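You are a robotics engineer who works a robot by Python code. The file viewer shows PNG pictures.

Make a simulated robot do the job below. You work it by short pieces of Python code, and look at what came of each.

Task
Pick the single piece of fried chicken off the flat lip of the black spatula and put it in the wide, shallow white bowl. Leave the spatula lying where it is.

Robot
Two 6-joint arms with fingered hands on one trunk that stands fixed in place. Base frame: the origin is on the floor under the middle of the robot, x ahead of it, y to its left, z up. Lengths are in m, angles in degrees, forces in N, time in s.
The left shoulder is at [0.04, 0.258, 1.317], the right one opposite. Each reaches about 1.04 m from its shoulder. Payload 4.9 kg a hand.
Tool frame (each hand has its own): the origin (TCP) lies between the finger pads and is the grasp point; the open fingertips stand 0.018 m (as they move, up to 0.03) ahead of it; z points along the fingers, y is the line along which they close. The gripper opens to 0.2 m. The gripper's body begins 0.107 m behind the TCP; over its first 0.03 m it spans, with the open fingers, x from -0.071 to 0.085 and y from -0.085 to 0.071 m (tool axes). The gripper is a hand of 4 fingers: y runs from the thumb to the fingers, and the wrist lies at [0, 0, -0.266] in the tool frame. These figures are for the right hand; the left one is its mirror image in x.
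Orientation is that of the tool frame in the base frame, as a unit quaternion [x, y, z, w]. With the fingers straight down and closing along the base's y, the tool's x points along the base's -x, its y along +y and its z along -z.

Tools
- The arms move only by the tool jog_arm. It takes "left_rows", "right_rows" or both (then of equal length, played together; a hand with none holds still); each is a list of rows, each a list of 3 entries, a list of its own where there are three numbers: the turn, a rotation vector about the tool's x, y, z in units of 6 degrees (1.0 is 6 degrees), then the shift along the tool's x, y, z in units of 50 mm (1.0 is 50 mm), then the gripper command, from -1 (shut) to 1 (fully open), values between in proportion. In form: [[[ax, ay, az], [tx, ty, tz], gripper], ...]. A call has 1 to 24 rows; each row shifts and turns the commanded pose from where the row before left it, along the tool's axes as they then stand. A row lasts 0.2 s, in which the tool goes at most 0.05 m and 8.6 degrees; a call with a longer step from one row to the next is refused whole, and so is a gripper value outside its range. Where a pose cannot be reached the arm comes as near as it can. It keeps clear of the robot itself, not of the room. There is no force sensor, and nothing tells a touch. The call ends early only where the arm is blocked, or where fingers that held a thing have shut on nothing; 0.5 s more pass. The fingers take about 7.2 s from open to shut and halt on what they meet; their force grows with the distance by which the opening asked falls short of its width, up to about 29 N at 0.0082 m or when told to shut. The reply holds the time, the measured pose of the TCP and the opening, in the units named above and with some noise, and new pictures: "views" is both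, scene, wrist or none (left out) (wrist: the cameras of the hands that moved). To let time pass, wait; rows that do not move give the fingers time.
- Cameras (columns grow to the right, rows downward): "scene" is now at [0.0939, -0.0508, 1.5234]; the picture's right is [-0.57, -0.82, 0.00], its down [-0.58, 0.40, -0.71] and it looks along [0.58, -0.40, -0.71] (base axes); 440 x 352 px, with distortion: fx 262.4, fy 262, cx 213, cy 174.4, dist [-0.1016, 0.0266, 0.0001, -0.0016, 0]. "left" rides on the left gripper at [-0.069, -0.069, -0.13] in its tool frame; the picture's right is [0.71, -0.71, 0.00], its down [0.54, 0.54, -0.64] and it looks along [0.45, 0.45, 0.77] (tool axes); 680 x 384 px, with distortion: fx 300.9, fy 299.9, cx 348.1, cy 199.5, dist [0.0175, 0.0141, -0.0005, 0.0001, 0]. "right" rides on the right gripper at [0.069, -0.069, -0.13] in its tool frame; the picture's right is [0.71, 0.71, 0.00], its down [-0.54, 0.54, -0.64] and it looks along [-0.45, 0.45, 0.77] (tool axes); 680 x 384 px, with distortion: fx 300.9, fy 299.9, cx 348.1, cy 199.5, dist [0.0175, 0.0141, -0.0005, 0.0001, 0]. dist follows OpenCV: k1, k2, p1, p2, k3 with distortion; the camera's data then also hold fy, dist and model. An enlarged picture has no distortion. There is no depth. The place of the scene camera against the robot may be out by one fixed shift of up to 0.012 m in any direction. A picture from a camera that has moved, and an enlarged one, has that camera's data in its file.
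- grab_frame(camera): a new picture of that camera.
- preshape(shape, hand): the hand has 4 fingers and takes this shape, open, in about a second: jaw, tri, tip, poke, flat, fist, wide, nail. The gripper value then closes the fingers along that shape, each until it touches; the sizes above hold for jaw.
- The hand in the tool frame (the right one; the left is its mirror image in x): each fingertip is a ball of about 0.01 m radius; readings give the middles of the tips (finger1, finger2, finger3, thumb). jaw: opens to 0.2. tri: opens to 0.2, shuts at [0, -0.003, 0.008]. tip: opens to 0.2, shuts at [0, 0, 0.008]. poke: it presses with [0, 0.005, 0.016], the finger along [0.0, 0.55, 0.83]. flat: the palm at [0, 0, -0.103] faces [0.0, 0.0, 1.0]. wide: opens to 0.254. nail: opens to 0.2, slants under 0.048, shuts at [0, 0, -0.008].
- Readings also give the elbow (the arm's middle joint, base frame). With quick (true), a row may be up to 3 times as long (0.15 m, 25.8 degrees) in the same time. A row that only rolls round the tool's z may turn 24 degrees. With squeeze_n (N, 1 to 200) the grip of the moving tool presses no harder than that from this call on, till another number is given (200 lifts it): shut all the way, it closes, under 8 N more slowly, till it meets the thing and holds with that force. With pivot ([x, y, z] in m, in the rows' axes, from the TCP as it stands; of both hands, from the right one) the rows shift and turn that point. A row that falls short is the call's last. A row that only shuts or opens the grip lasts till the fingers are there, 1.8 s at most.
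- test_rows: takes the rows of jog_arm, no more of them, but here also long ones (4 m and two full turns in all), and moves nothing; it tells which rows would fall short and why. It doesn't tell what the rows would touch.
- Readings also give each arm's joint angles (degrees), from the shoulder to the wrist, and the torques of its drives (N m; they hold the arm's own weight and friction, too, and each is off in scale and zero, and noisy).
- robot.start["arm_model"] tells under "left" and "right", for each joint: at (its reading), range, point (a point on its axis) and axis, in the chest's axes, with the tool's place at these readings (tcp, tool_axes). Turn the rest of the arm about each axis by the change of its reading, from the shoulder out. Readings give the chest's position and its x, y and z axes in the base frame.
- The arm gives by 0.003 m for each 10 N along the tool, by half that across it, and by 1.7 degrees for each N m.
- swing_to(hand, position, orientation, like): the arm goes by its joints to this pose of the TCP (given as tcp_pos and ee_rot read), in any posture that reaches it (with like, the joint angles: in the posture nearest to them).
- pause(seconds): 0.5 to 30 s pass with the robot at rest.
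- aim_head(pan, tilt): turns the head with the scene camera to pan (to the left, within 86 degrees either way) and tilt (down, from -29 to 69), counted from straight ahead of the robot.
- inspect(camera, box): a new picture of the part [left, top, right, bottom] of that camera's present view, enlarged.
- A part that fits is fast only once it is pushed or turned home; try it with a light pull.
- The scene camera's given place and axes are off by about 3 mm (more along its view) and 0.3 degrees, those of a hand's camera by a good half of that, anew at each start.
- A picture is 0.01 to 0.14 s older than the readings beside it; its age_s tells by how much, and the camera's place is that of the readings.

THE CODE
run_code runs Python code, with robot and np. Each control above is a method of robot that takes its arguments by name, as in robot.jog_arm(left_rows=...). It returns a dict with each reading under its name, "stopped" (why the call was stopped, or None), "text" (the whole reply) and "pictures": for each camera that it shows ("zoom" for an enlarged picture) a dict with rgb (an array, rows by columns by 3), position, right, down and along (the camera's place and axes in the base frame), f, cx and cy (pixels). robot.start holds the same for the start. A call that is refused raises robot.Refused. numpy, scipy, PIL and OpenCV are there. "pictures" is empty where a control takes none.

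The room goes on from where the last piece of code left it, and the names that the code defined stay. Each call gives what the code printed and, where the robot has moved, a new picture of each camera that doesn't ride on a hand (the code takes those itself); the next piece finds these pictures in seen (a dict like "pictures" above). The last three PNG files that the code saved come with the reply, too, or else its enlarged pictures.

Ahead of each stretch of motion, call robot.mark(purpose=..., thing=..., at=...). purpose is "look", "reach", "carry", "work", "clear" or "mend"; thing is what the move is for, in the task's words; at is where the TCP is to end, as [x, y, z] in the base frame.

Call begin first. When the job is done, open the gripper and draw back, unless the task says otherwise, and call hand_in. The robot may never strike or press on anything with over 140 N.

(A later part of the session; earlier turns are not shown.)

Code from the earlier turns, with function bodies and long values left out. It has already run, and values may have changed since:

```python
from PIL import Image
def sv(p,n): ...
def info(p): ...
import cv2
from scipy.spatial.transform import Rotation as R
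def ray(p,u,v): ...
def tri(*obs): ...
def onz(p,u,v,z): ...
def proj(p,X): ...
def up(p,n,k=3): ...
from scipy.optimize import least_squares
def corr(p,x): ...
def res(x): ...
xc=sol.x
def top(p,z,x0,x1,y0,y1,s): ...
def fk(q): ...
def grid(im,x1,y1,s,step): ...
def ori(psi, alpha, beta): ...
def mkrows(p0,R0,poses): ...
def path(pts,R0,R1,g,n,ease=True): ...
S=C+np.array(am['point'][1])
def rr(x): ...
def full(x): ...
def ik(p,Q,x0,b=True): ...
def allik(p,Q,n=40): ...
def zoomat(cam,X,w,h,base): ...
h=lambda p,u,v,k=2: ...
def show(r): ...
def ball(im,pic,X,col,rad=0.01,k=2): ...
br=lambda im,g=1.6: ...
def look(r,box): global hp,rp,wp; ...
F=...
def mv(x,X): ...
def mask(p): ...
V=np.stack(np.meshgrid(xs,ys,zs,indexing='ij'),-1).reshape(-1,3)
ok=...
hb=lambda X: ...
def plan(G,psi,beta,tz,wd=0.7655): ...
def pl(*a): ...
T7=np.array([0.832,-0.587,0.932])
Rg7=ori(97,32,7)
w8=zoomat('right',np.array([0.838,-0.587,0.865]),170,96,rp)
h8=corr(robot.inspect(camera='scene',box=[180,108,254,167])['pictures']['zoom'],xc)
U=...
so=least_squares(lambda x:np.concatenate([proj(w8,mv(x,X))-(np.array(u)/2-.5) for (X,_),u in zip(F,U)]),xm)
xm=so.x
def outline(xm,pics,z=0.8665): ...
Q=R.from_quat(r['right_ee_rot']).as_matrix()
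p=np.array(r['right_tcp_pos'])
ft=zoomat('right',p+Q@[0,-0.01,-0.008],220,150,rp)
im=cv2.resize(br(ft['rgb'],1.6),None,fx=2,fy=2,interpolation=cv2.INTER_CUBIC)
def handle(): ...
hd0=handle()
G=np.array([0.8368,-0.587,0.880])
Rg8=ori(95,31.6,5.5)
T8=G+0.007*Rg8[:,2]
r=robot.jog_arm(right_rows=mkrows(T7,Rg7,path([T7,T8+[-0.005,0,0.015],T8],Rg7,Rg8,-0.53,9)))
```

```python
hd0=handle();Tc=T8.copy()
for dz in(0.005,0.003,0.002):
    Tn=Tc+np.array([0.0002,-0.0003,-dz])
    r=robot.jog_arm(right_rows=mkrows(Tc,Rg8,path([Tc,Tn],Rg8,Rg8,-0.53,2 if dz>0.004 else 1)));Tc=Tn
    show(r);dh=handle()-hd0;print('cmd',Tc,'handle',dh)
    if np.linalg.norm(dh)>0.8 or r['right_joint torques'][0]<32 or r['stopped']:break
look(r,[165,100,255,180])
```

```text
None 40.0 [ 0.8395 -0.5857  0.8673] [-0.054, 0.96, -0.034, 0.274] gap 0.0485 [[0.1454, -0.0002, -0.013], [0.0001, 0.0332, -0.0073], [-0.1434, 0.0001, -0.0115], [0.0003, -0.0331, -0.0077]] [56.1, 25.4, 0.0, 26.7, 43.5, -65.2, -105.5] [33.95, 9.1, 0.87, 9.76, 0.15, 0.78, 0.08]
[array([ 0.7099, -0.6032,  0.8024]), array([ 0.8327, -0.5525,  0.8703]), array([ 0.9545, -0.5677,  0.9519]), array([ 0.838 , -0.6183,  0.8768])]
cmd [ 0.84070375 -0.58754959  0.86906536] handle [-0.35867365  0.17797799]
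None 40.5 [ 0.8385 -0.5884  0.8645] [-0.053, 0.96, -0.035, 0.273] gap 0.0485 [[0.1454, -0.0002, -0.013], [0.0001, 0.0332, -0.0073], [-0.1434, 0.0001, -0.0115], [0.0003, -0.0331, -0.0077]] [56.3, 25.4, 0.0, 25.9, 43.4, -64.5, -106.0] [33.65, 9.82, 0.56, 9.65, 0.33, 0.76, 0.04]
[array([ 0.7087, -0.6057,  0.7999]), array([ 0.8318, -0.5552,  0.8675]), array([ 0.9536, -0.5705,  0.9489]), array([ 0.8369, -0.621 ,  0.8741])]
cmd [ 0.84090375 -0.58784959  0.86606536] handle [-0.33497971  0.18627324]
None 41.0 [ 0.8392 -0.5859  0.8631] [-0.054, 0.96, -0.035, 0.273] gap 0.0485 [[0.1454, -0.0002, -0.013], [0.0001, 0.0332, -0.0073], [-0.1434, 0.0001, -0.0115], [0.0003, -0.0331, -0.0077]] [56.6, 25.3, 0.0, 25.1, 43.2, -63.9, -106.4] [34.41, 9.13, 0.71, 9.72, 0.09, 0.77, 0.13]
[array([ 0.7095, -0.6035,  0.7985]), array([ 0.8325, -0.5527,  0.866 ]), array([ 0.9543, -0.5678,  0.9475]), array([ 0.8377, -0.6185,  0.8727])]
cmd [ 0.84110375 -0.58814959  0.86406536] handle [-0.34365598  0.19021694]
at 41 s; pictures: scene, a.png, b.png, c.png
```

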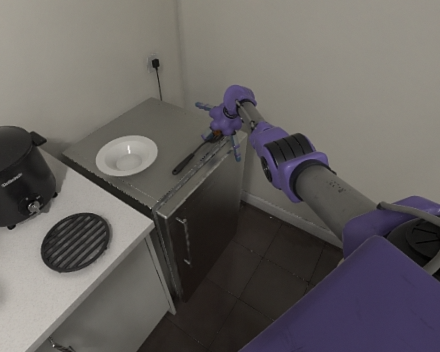

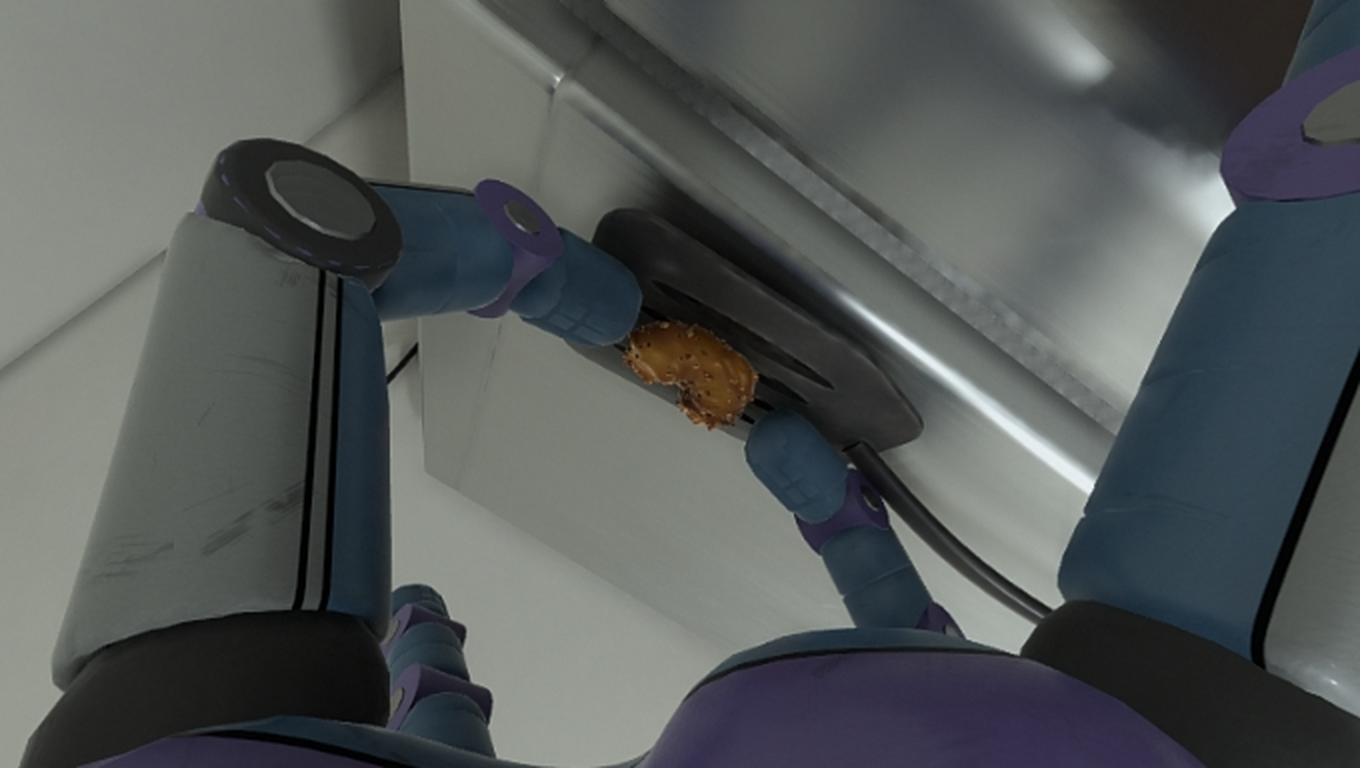

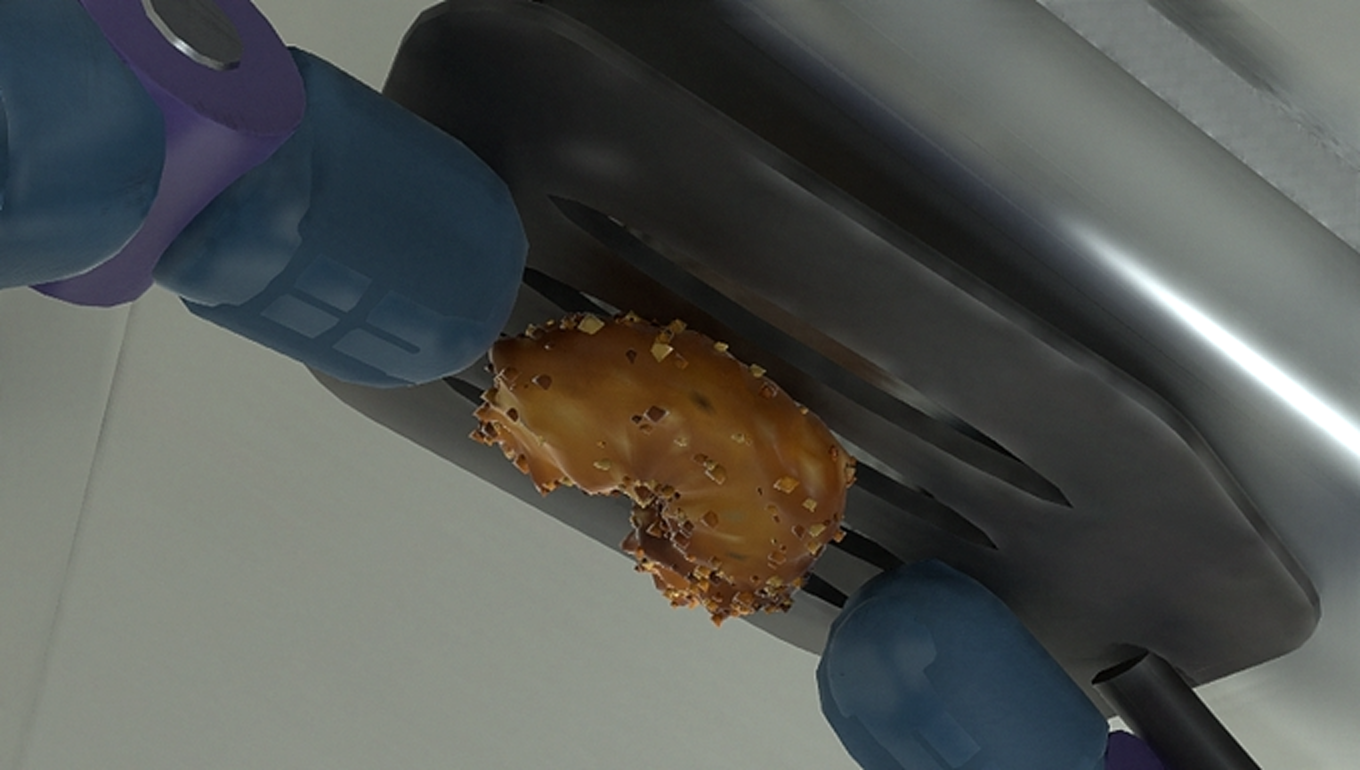

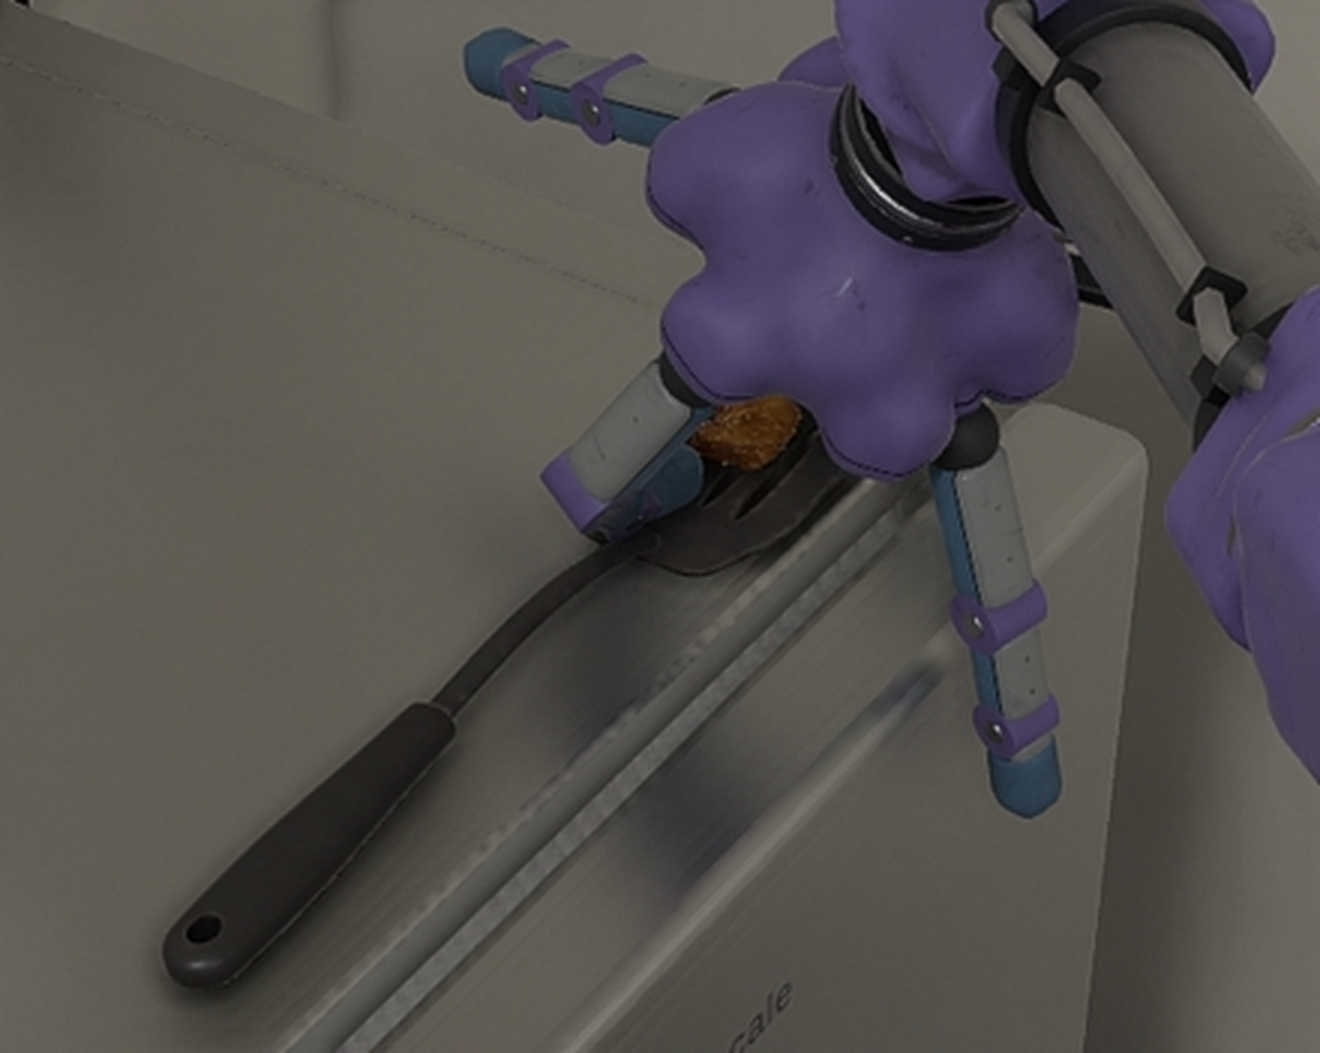

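```python
Gc=Tc-0.007*Rg8[:,2]
Rg9=ori(96,32.2,7)
G=Gc+np.array([0.0025,0,-0.0025]);T9=G+0.007*Rg9[:,2]
print(np.linalg.norm(Tc-0.266*Rg8[:,2]-S),np.linalg.norm(T9-0.266*Rg9[:,2]-S))
hd0=handle()
r=robot.jog_arm(right_rows=mkrows(Tc,Rg8,[(T9+[0,0,0.0032],Rg9,-0.53),(T9+[0,0,0.002],Rg9,-0.53),(T9,Rg9,-0.53)]));Tc=T9
show(r);print('cmd',Tc,'handle',handle()-hd0)
look(r,[165,100,255,180])
```

```text
0.7674568182778628 0.7671719481325239
None 41.9 [ 0.8436 -0.5865  0.8621] [-0.066, 0.957, -0.043, 0.281] gap 0.0486 [[0.1454, -0.0002, -0.013], [0.0001, 0.0332, -0.0073], [-0.1434, 0.0001, -0.0115], [0.0003, -0.0331, -0.0077]] [56.7, 25.0, 0.0, 24.6, 42.4, -61.9, -108.6] [33.48, 8.86, 0.61, 9.41, 0.1, 0.63, 0.12]
[array([ 0.7154, -0.608 ,  0.7957]), array([ 0.8362, -0.5534,  0.8642]), array([ 0.9569, -0.5643,  0.948 ]), array([ 0.8425, -0.6189,  0.8723])]
cmd [ 0.84368516 -0.58822802  0.8616208 ] handle [0.69312744 0.20957385]
at 42 s; pictures: scene, a.png, b.png, c.png
```

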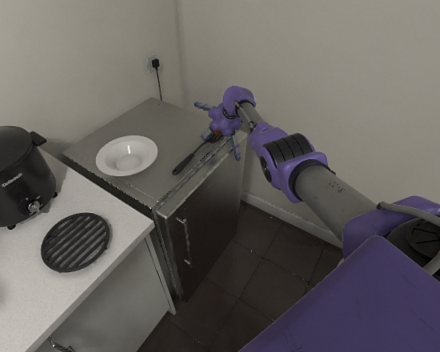

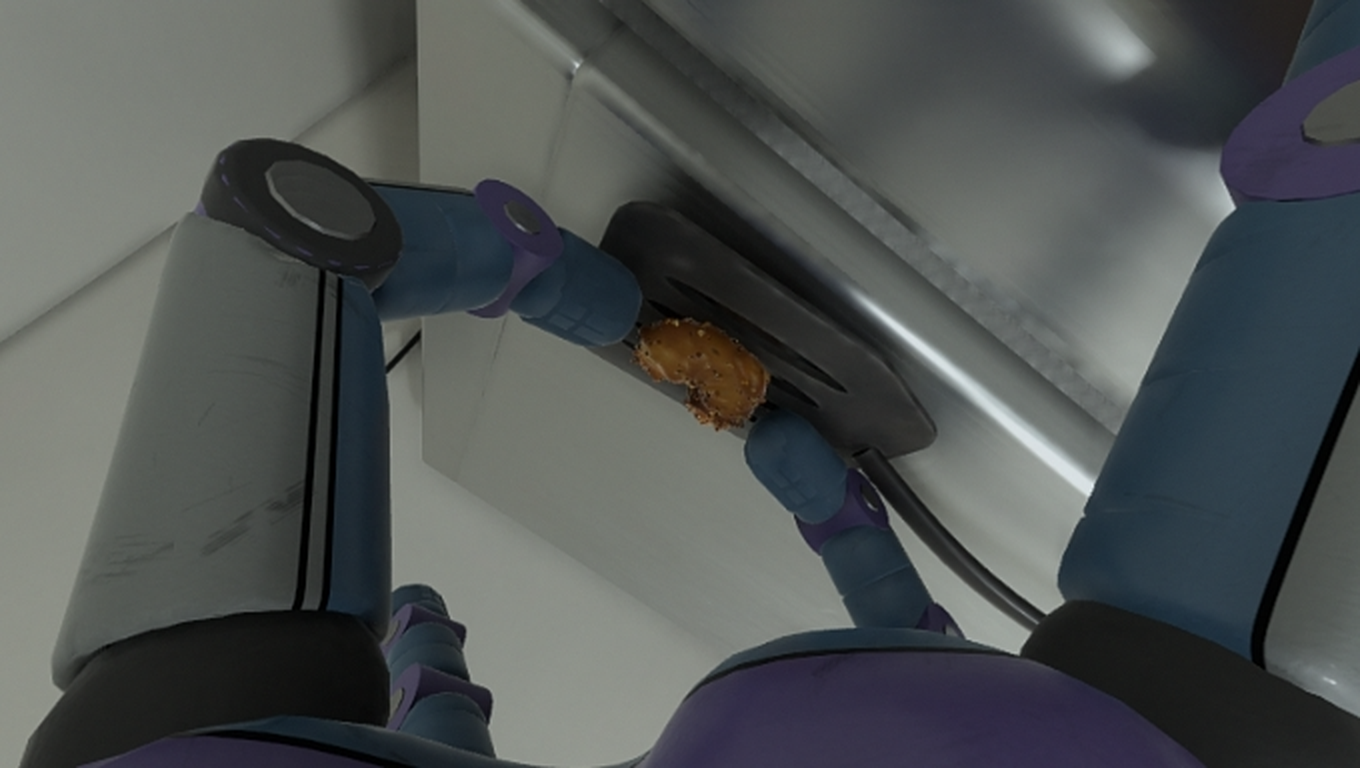

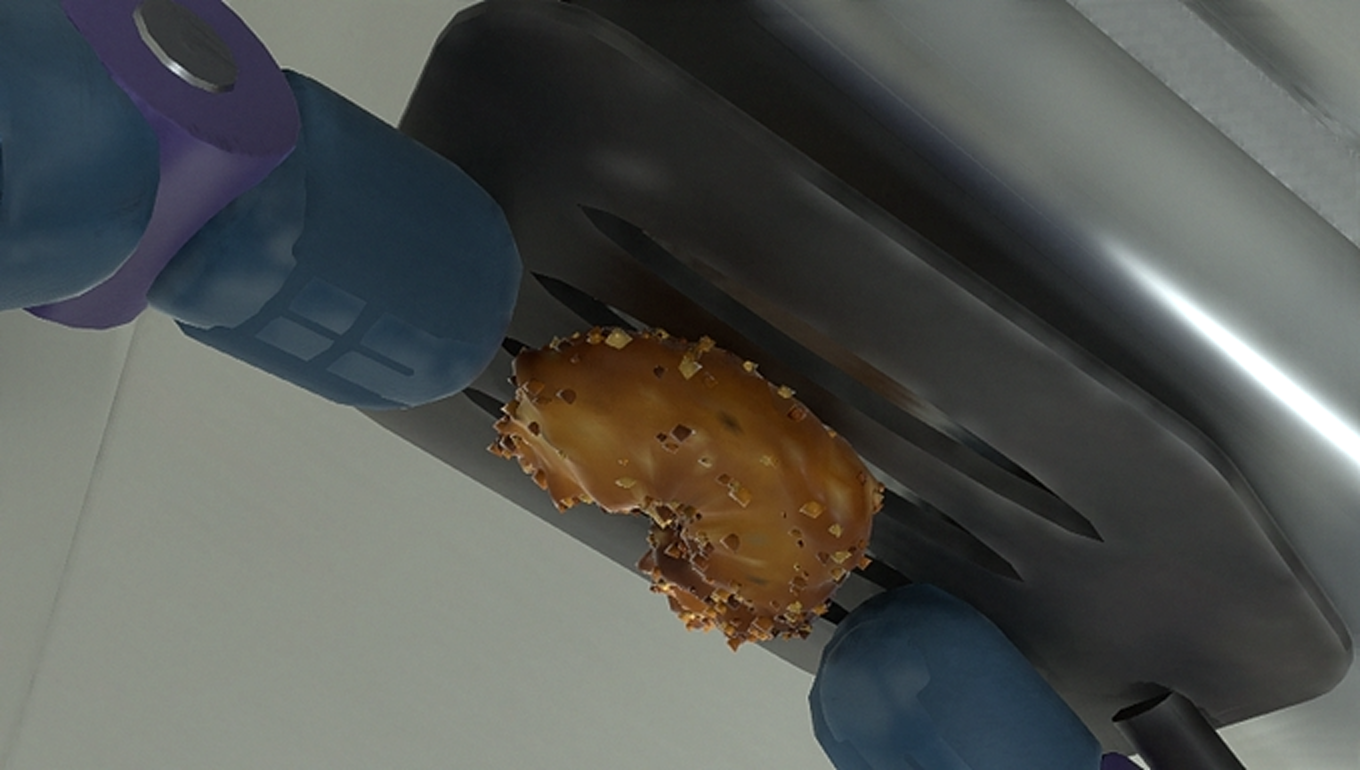

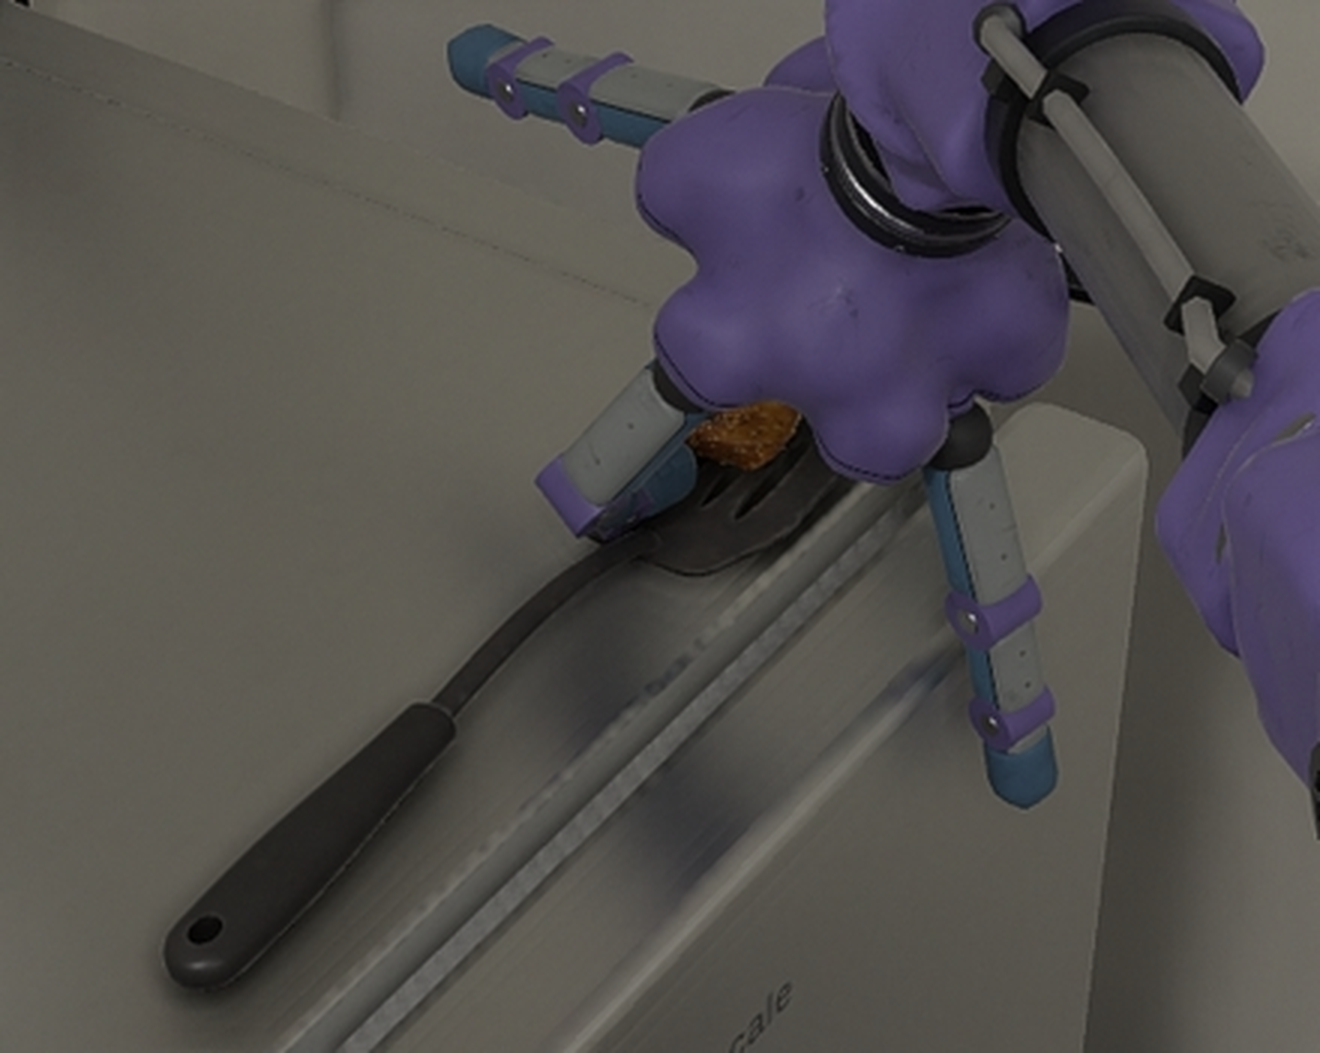

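```python
Tn=Tc+[0,0,-0.002]
r=robot.jog_arm(right_rows=mkrows(Tc,Rg9,[(Tn,Rg9,-0.53)]));Tc=Tn
show(r);print('cmd',Tc,'handle',handle()-hd0)
look(r,[165,100,255,180])
```

```text
None 42.6 [ 0.8431 -0.5868  0.8606] [-0.065, 0.957, -0.043, 0.281] gap 0.0478 [[0.1454, -0.0002, -0.013], [-0.0016, 0.0332, -0.0078], [-0.1434, 0.0001, -0.0115], [0.0003, -0.0331, -0.0077]] [56.6, 25.0, 0.0, 24.5, 42.5, -61.8, -108.7] [32.69, 9.17, 0.39, 8.92, -0.04, 0.71, 0.02]
[array([ 0.7148, -0.608 ,  0.7942]), array([ 0.8369, -0.5534,  0.864 ]), array([ 0.9564, -0.5649,  0.9465]), array([ 0.842 , -0.6192,  0.8708])]
cmd [ 0.84368516 -0.58822802  0.8596208 ] handle [-0.74878938 -4.23712162]
at 43 s; pictures: scene, a.png, b.png, c.png
```

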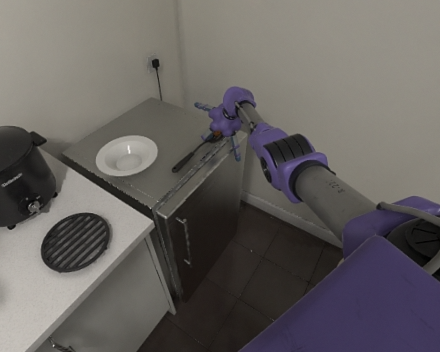

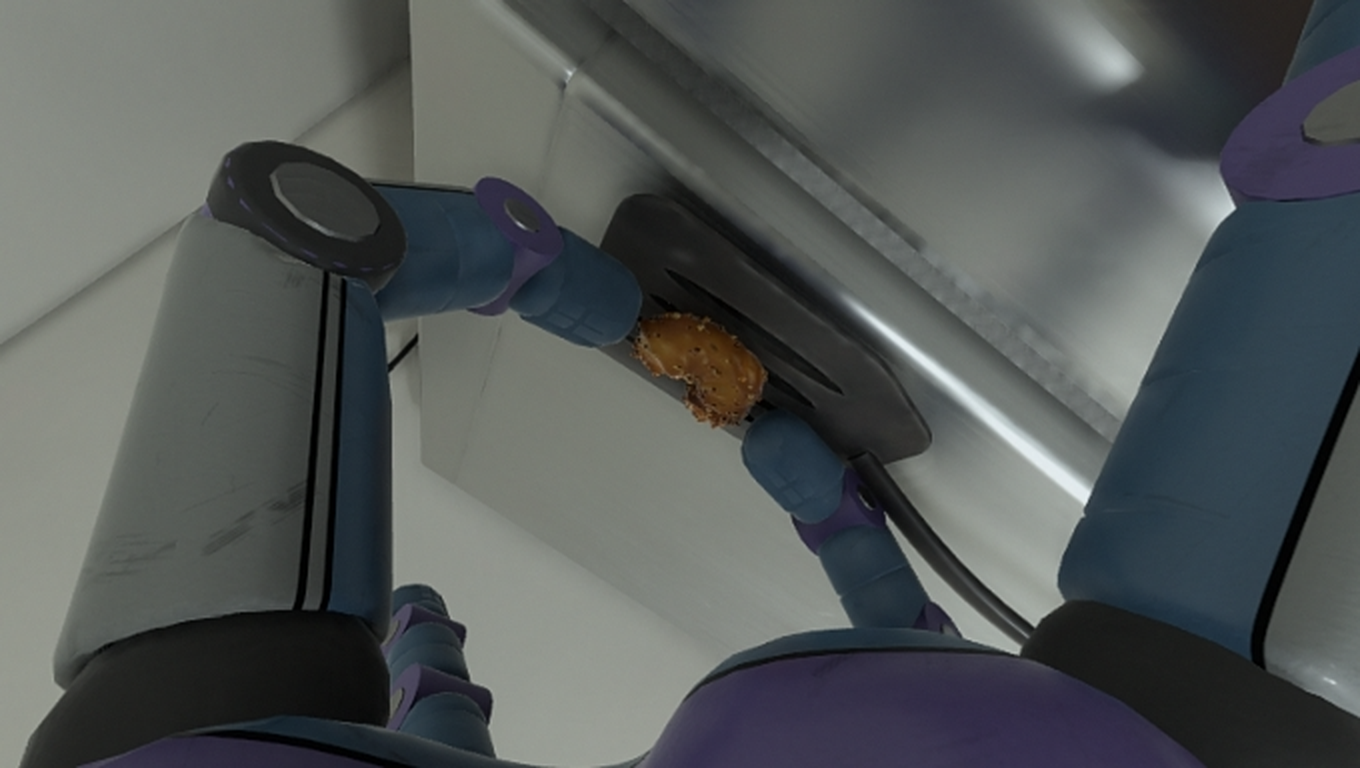

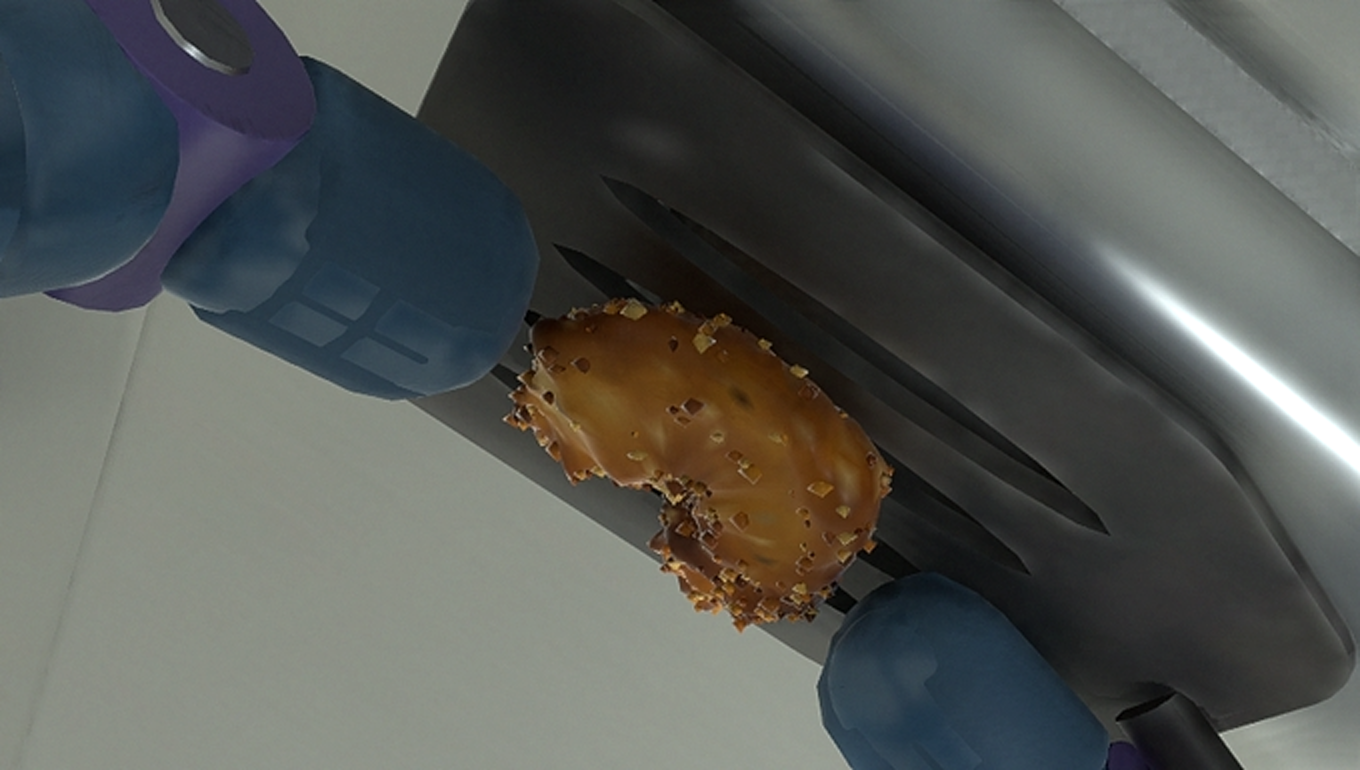

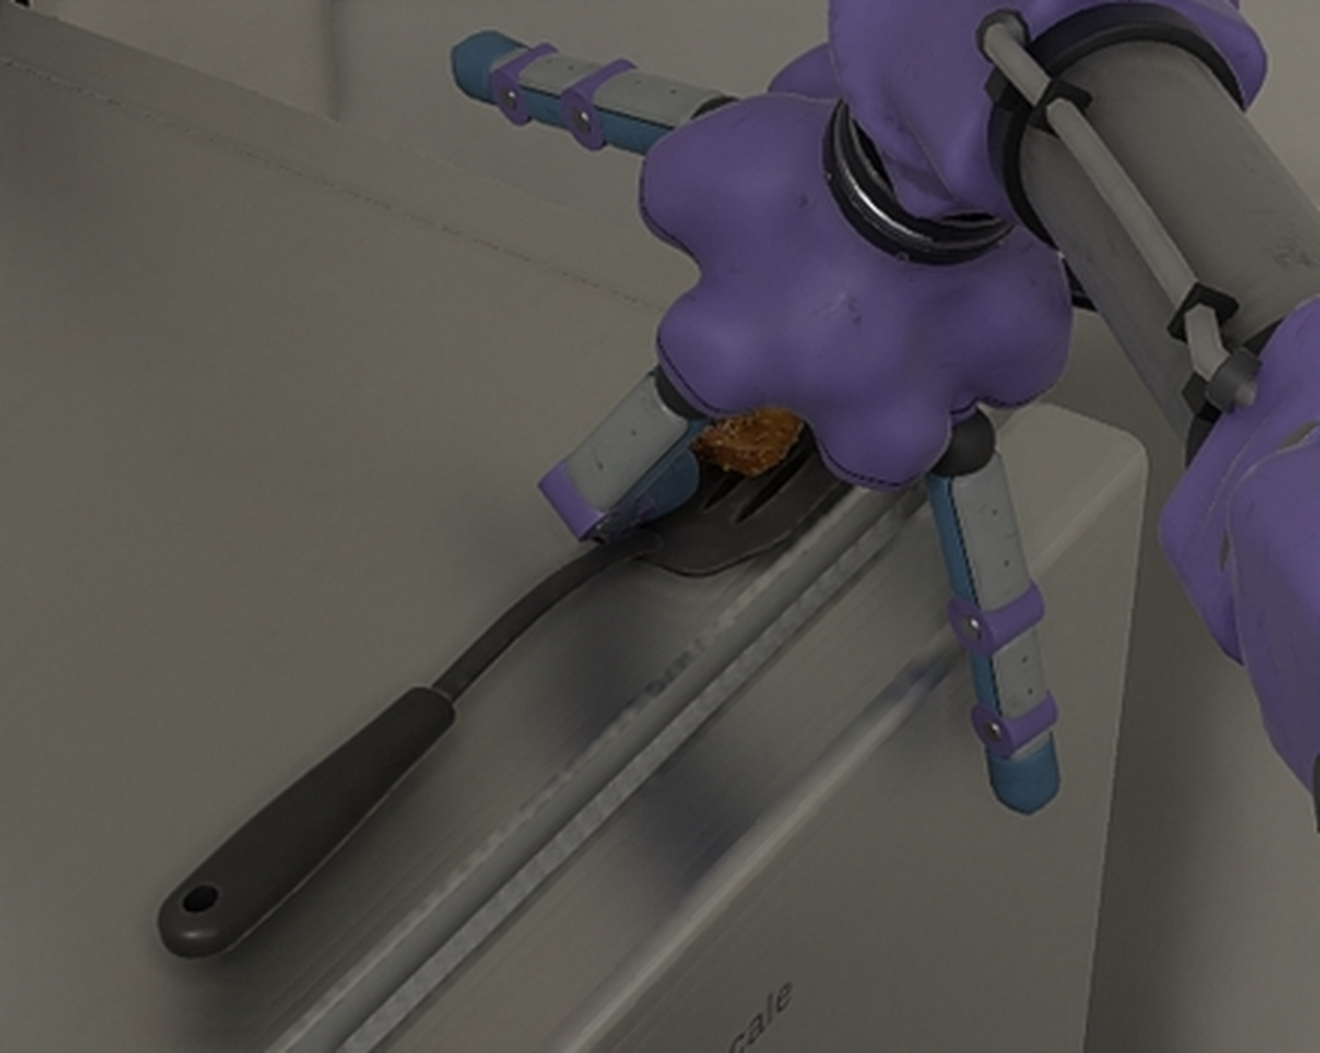

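```python
r=robot.jog_arm(right_rows=[[[0,0,0],[0,0,0],-1]],squeeze_n=5);show(r)
look(r,[165,100,255,180])
```

```text
None 44.1 [ 0.8413 -0.5873  0.8602] [-0.065, 0.957, -0.042, 0.279] gap 0.0281 [[0.1372, -0.0001, -0.0061], [-0.0011, 0.0241, -0.0083], [-0.1358, 0.0001, -0.0037], [-0.0004, -0.0233, -0.0077]] [56.5, 25.1, 0.0, 24.7, 42.5, -61.9, -108.5] [34.76, 8.58, 0.43, 10.22, 0.55, 1.26, 0.07]
[array([ 0.7233, -0.6074,  0.7928]), array([ 0.8353, -0.563 ,  0.8649]), array([ 0.9528, -0.567 ,  0.9351]), array([ 0.8398, -0.6099,  0.8696])]
at 44 s; pictures: scene, a.png, b.png, c.png
```

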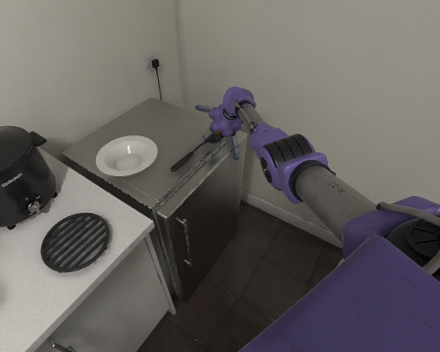

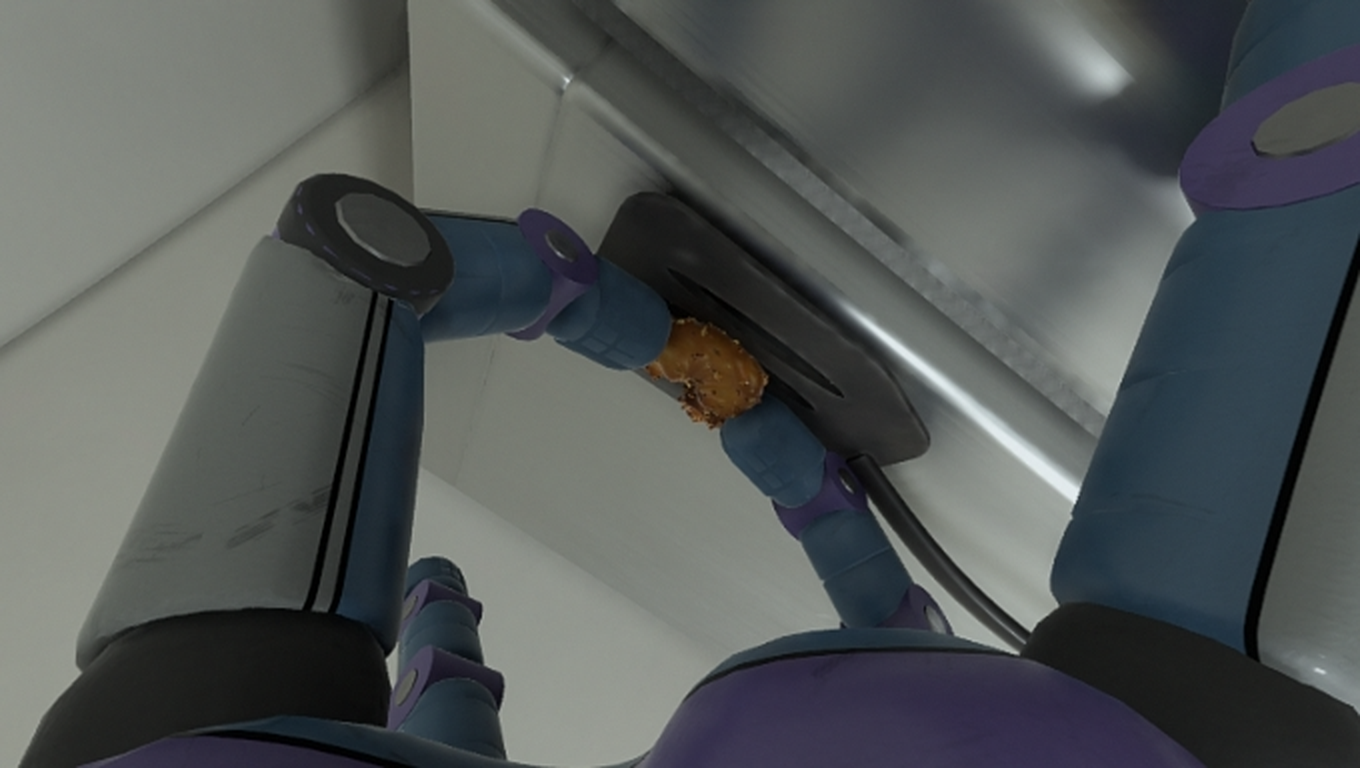

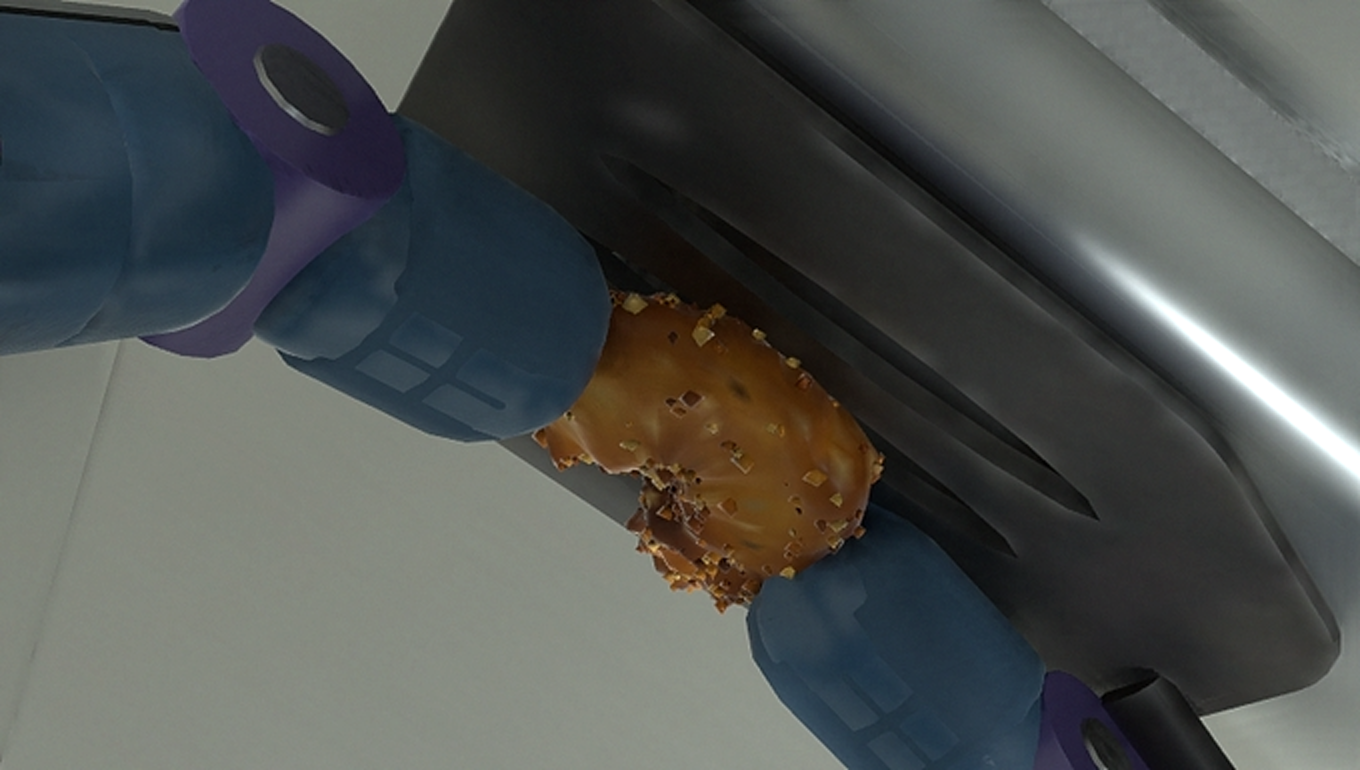

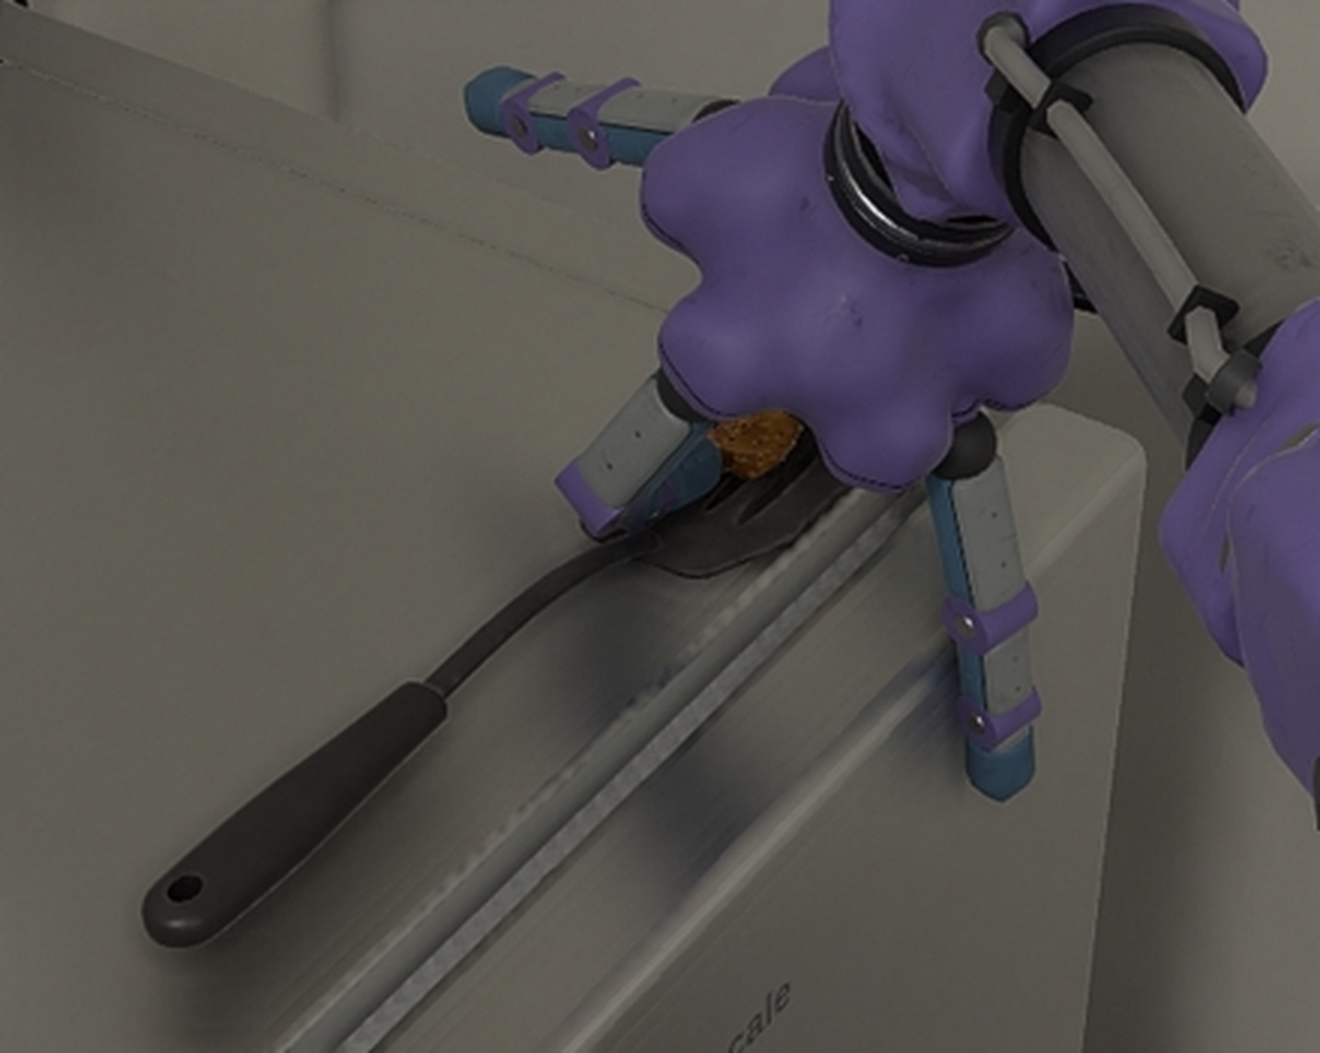

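```python
robot.mark(purpose='carry',thing='piece of fried chicken',at=[0.872,-0.213,0.885])
offs=[(-0.001,0,0.003),(-0.003,0,0.008),(-0.006,0,0.015),(-0.009,0,0.023),(-0.010,0,0.028)]
r=robot.jog_arm(right_rows=mkrows(Tc,Rg9,[(Tc+o,Rg9,-1) for o in offs]));Tc=Tc+offs[-1];show(r)
look(r,[165,100,255,180])
```

```text
None 45.6 [ 0.8321 -0.587   0.8858] [-0.067, 0.957, -0.044, 0.279] gap 0.0279 [[0.1266, 0.0005, 0.0011], [0.0004, 0.0241, -0.0079], [-0.1268, -0.0003, 0.0016], [0.0006, -0.0226, -0.0079]] [50.9, 26.5, 0.0, 37.4, 45.6, -70.4, -101.8] [35.9, 10.22, 0.58, 10.39, 0.9, 1.21, 0.11]
[array([ 0.7269, -0.6059,  0.818 ]), array([ 0.825 , -0.5629,  0.8893]), array([ 0.9389, -0.568 ,  0.9514]), array([ 0.8297, -0.609 ,  0.8949])]
at 46 s; pictures: scene, a.png, b.png, c.png
```

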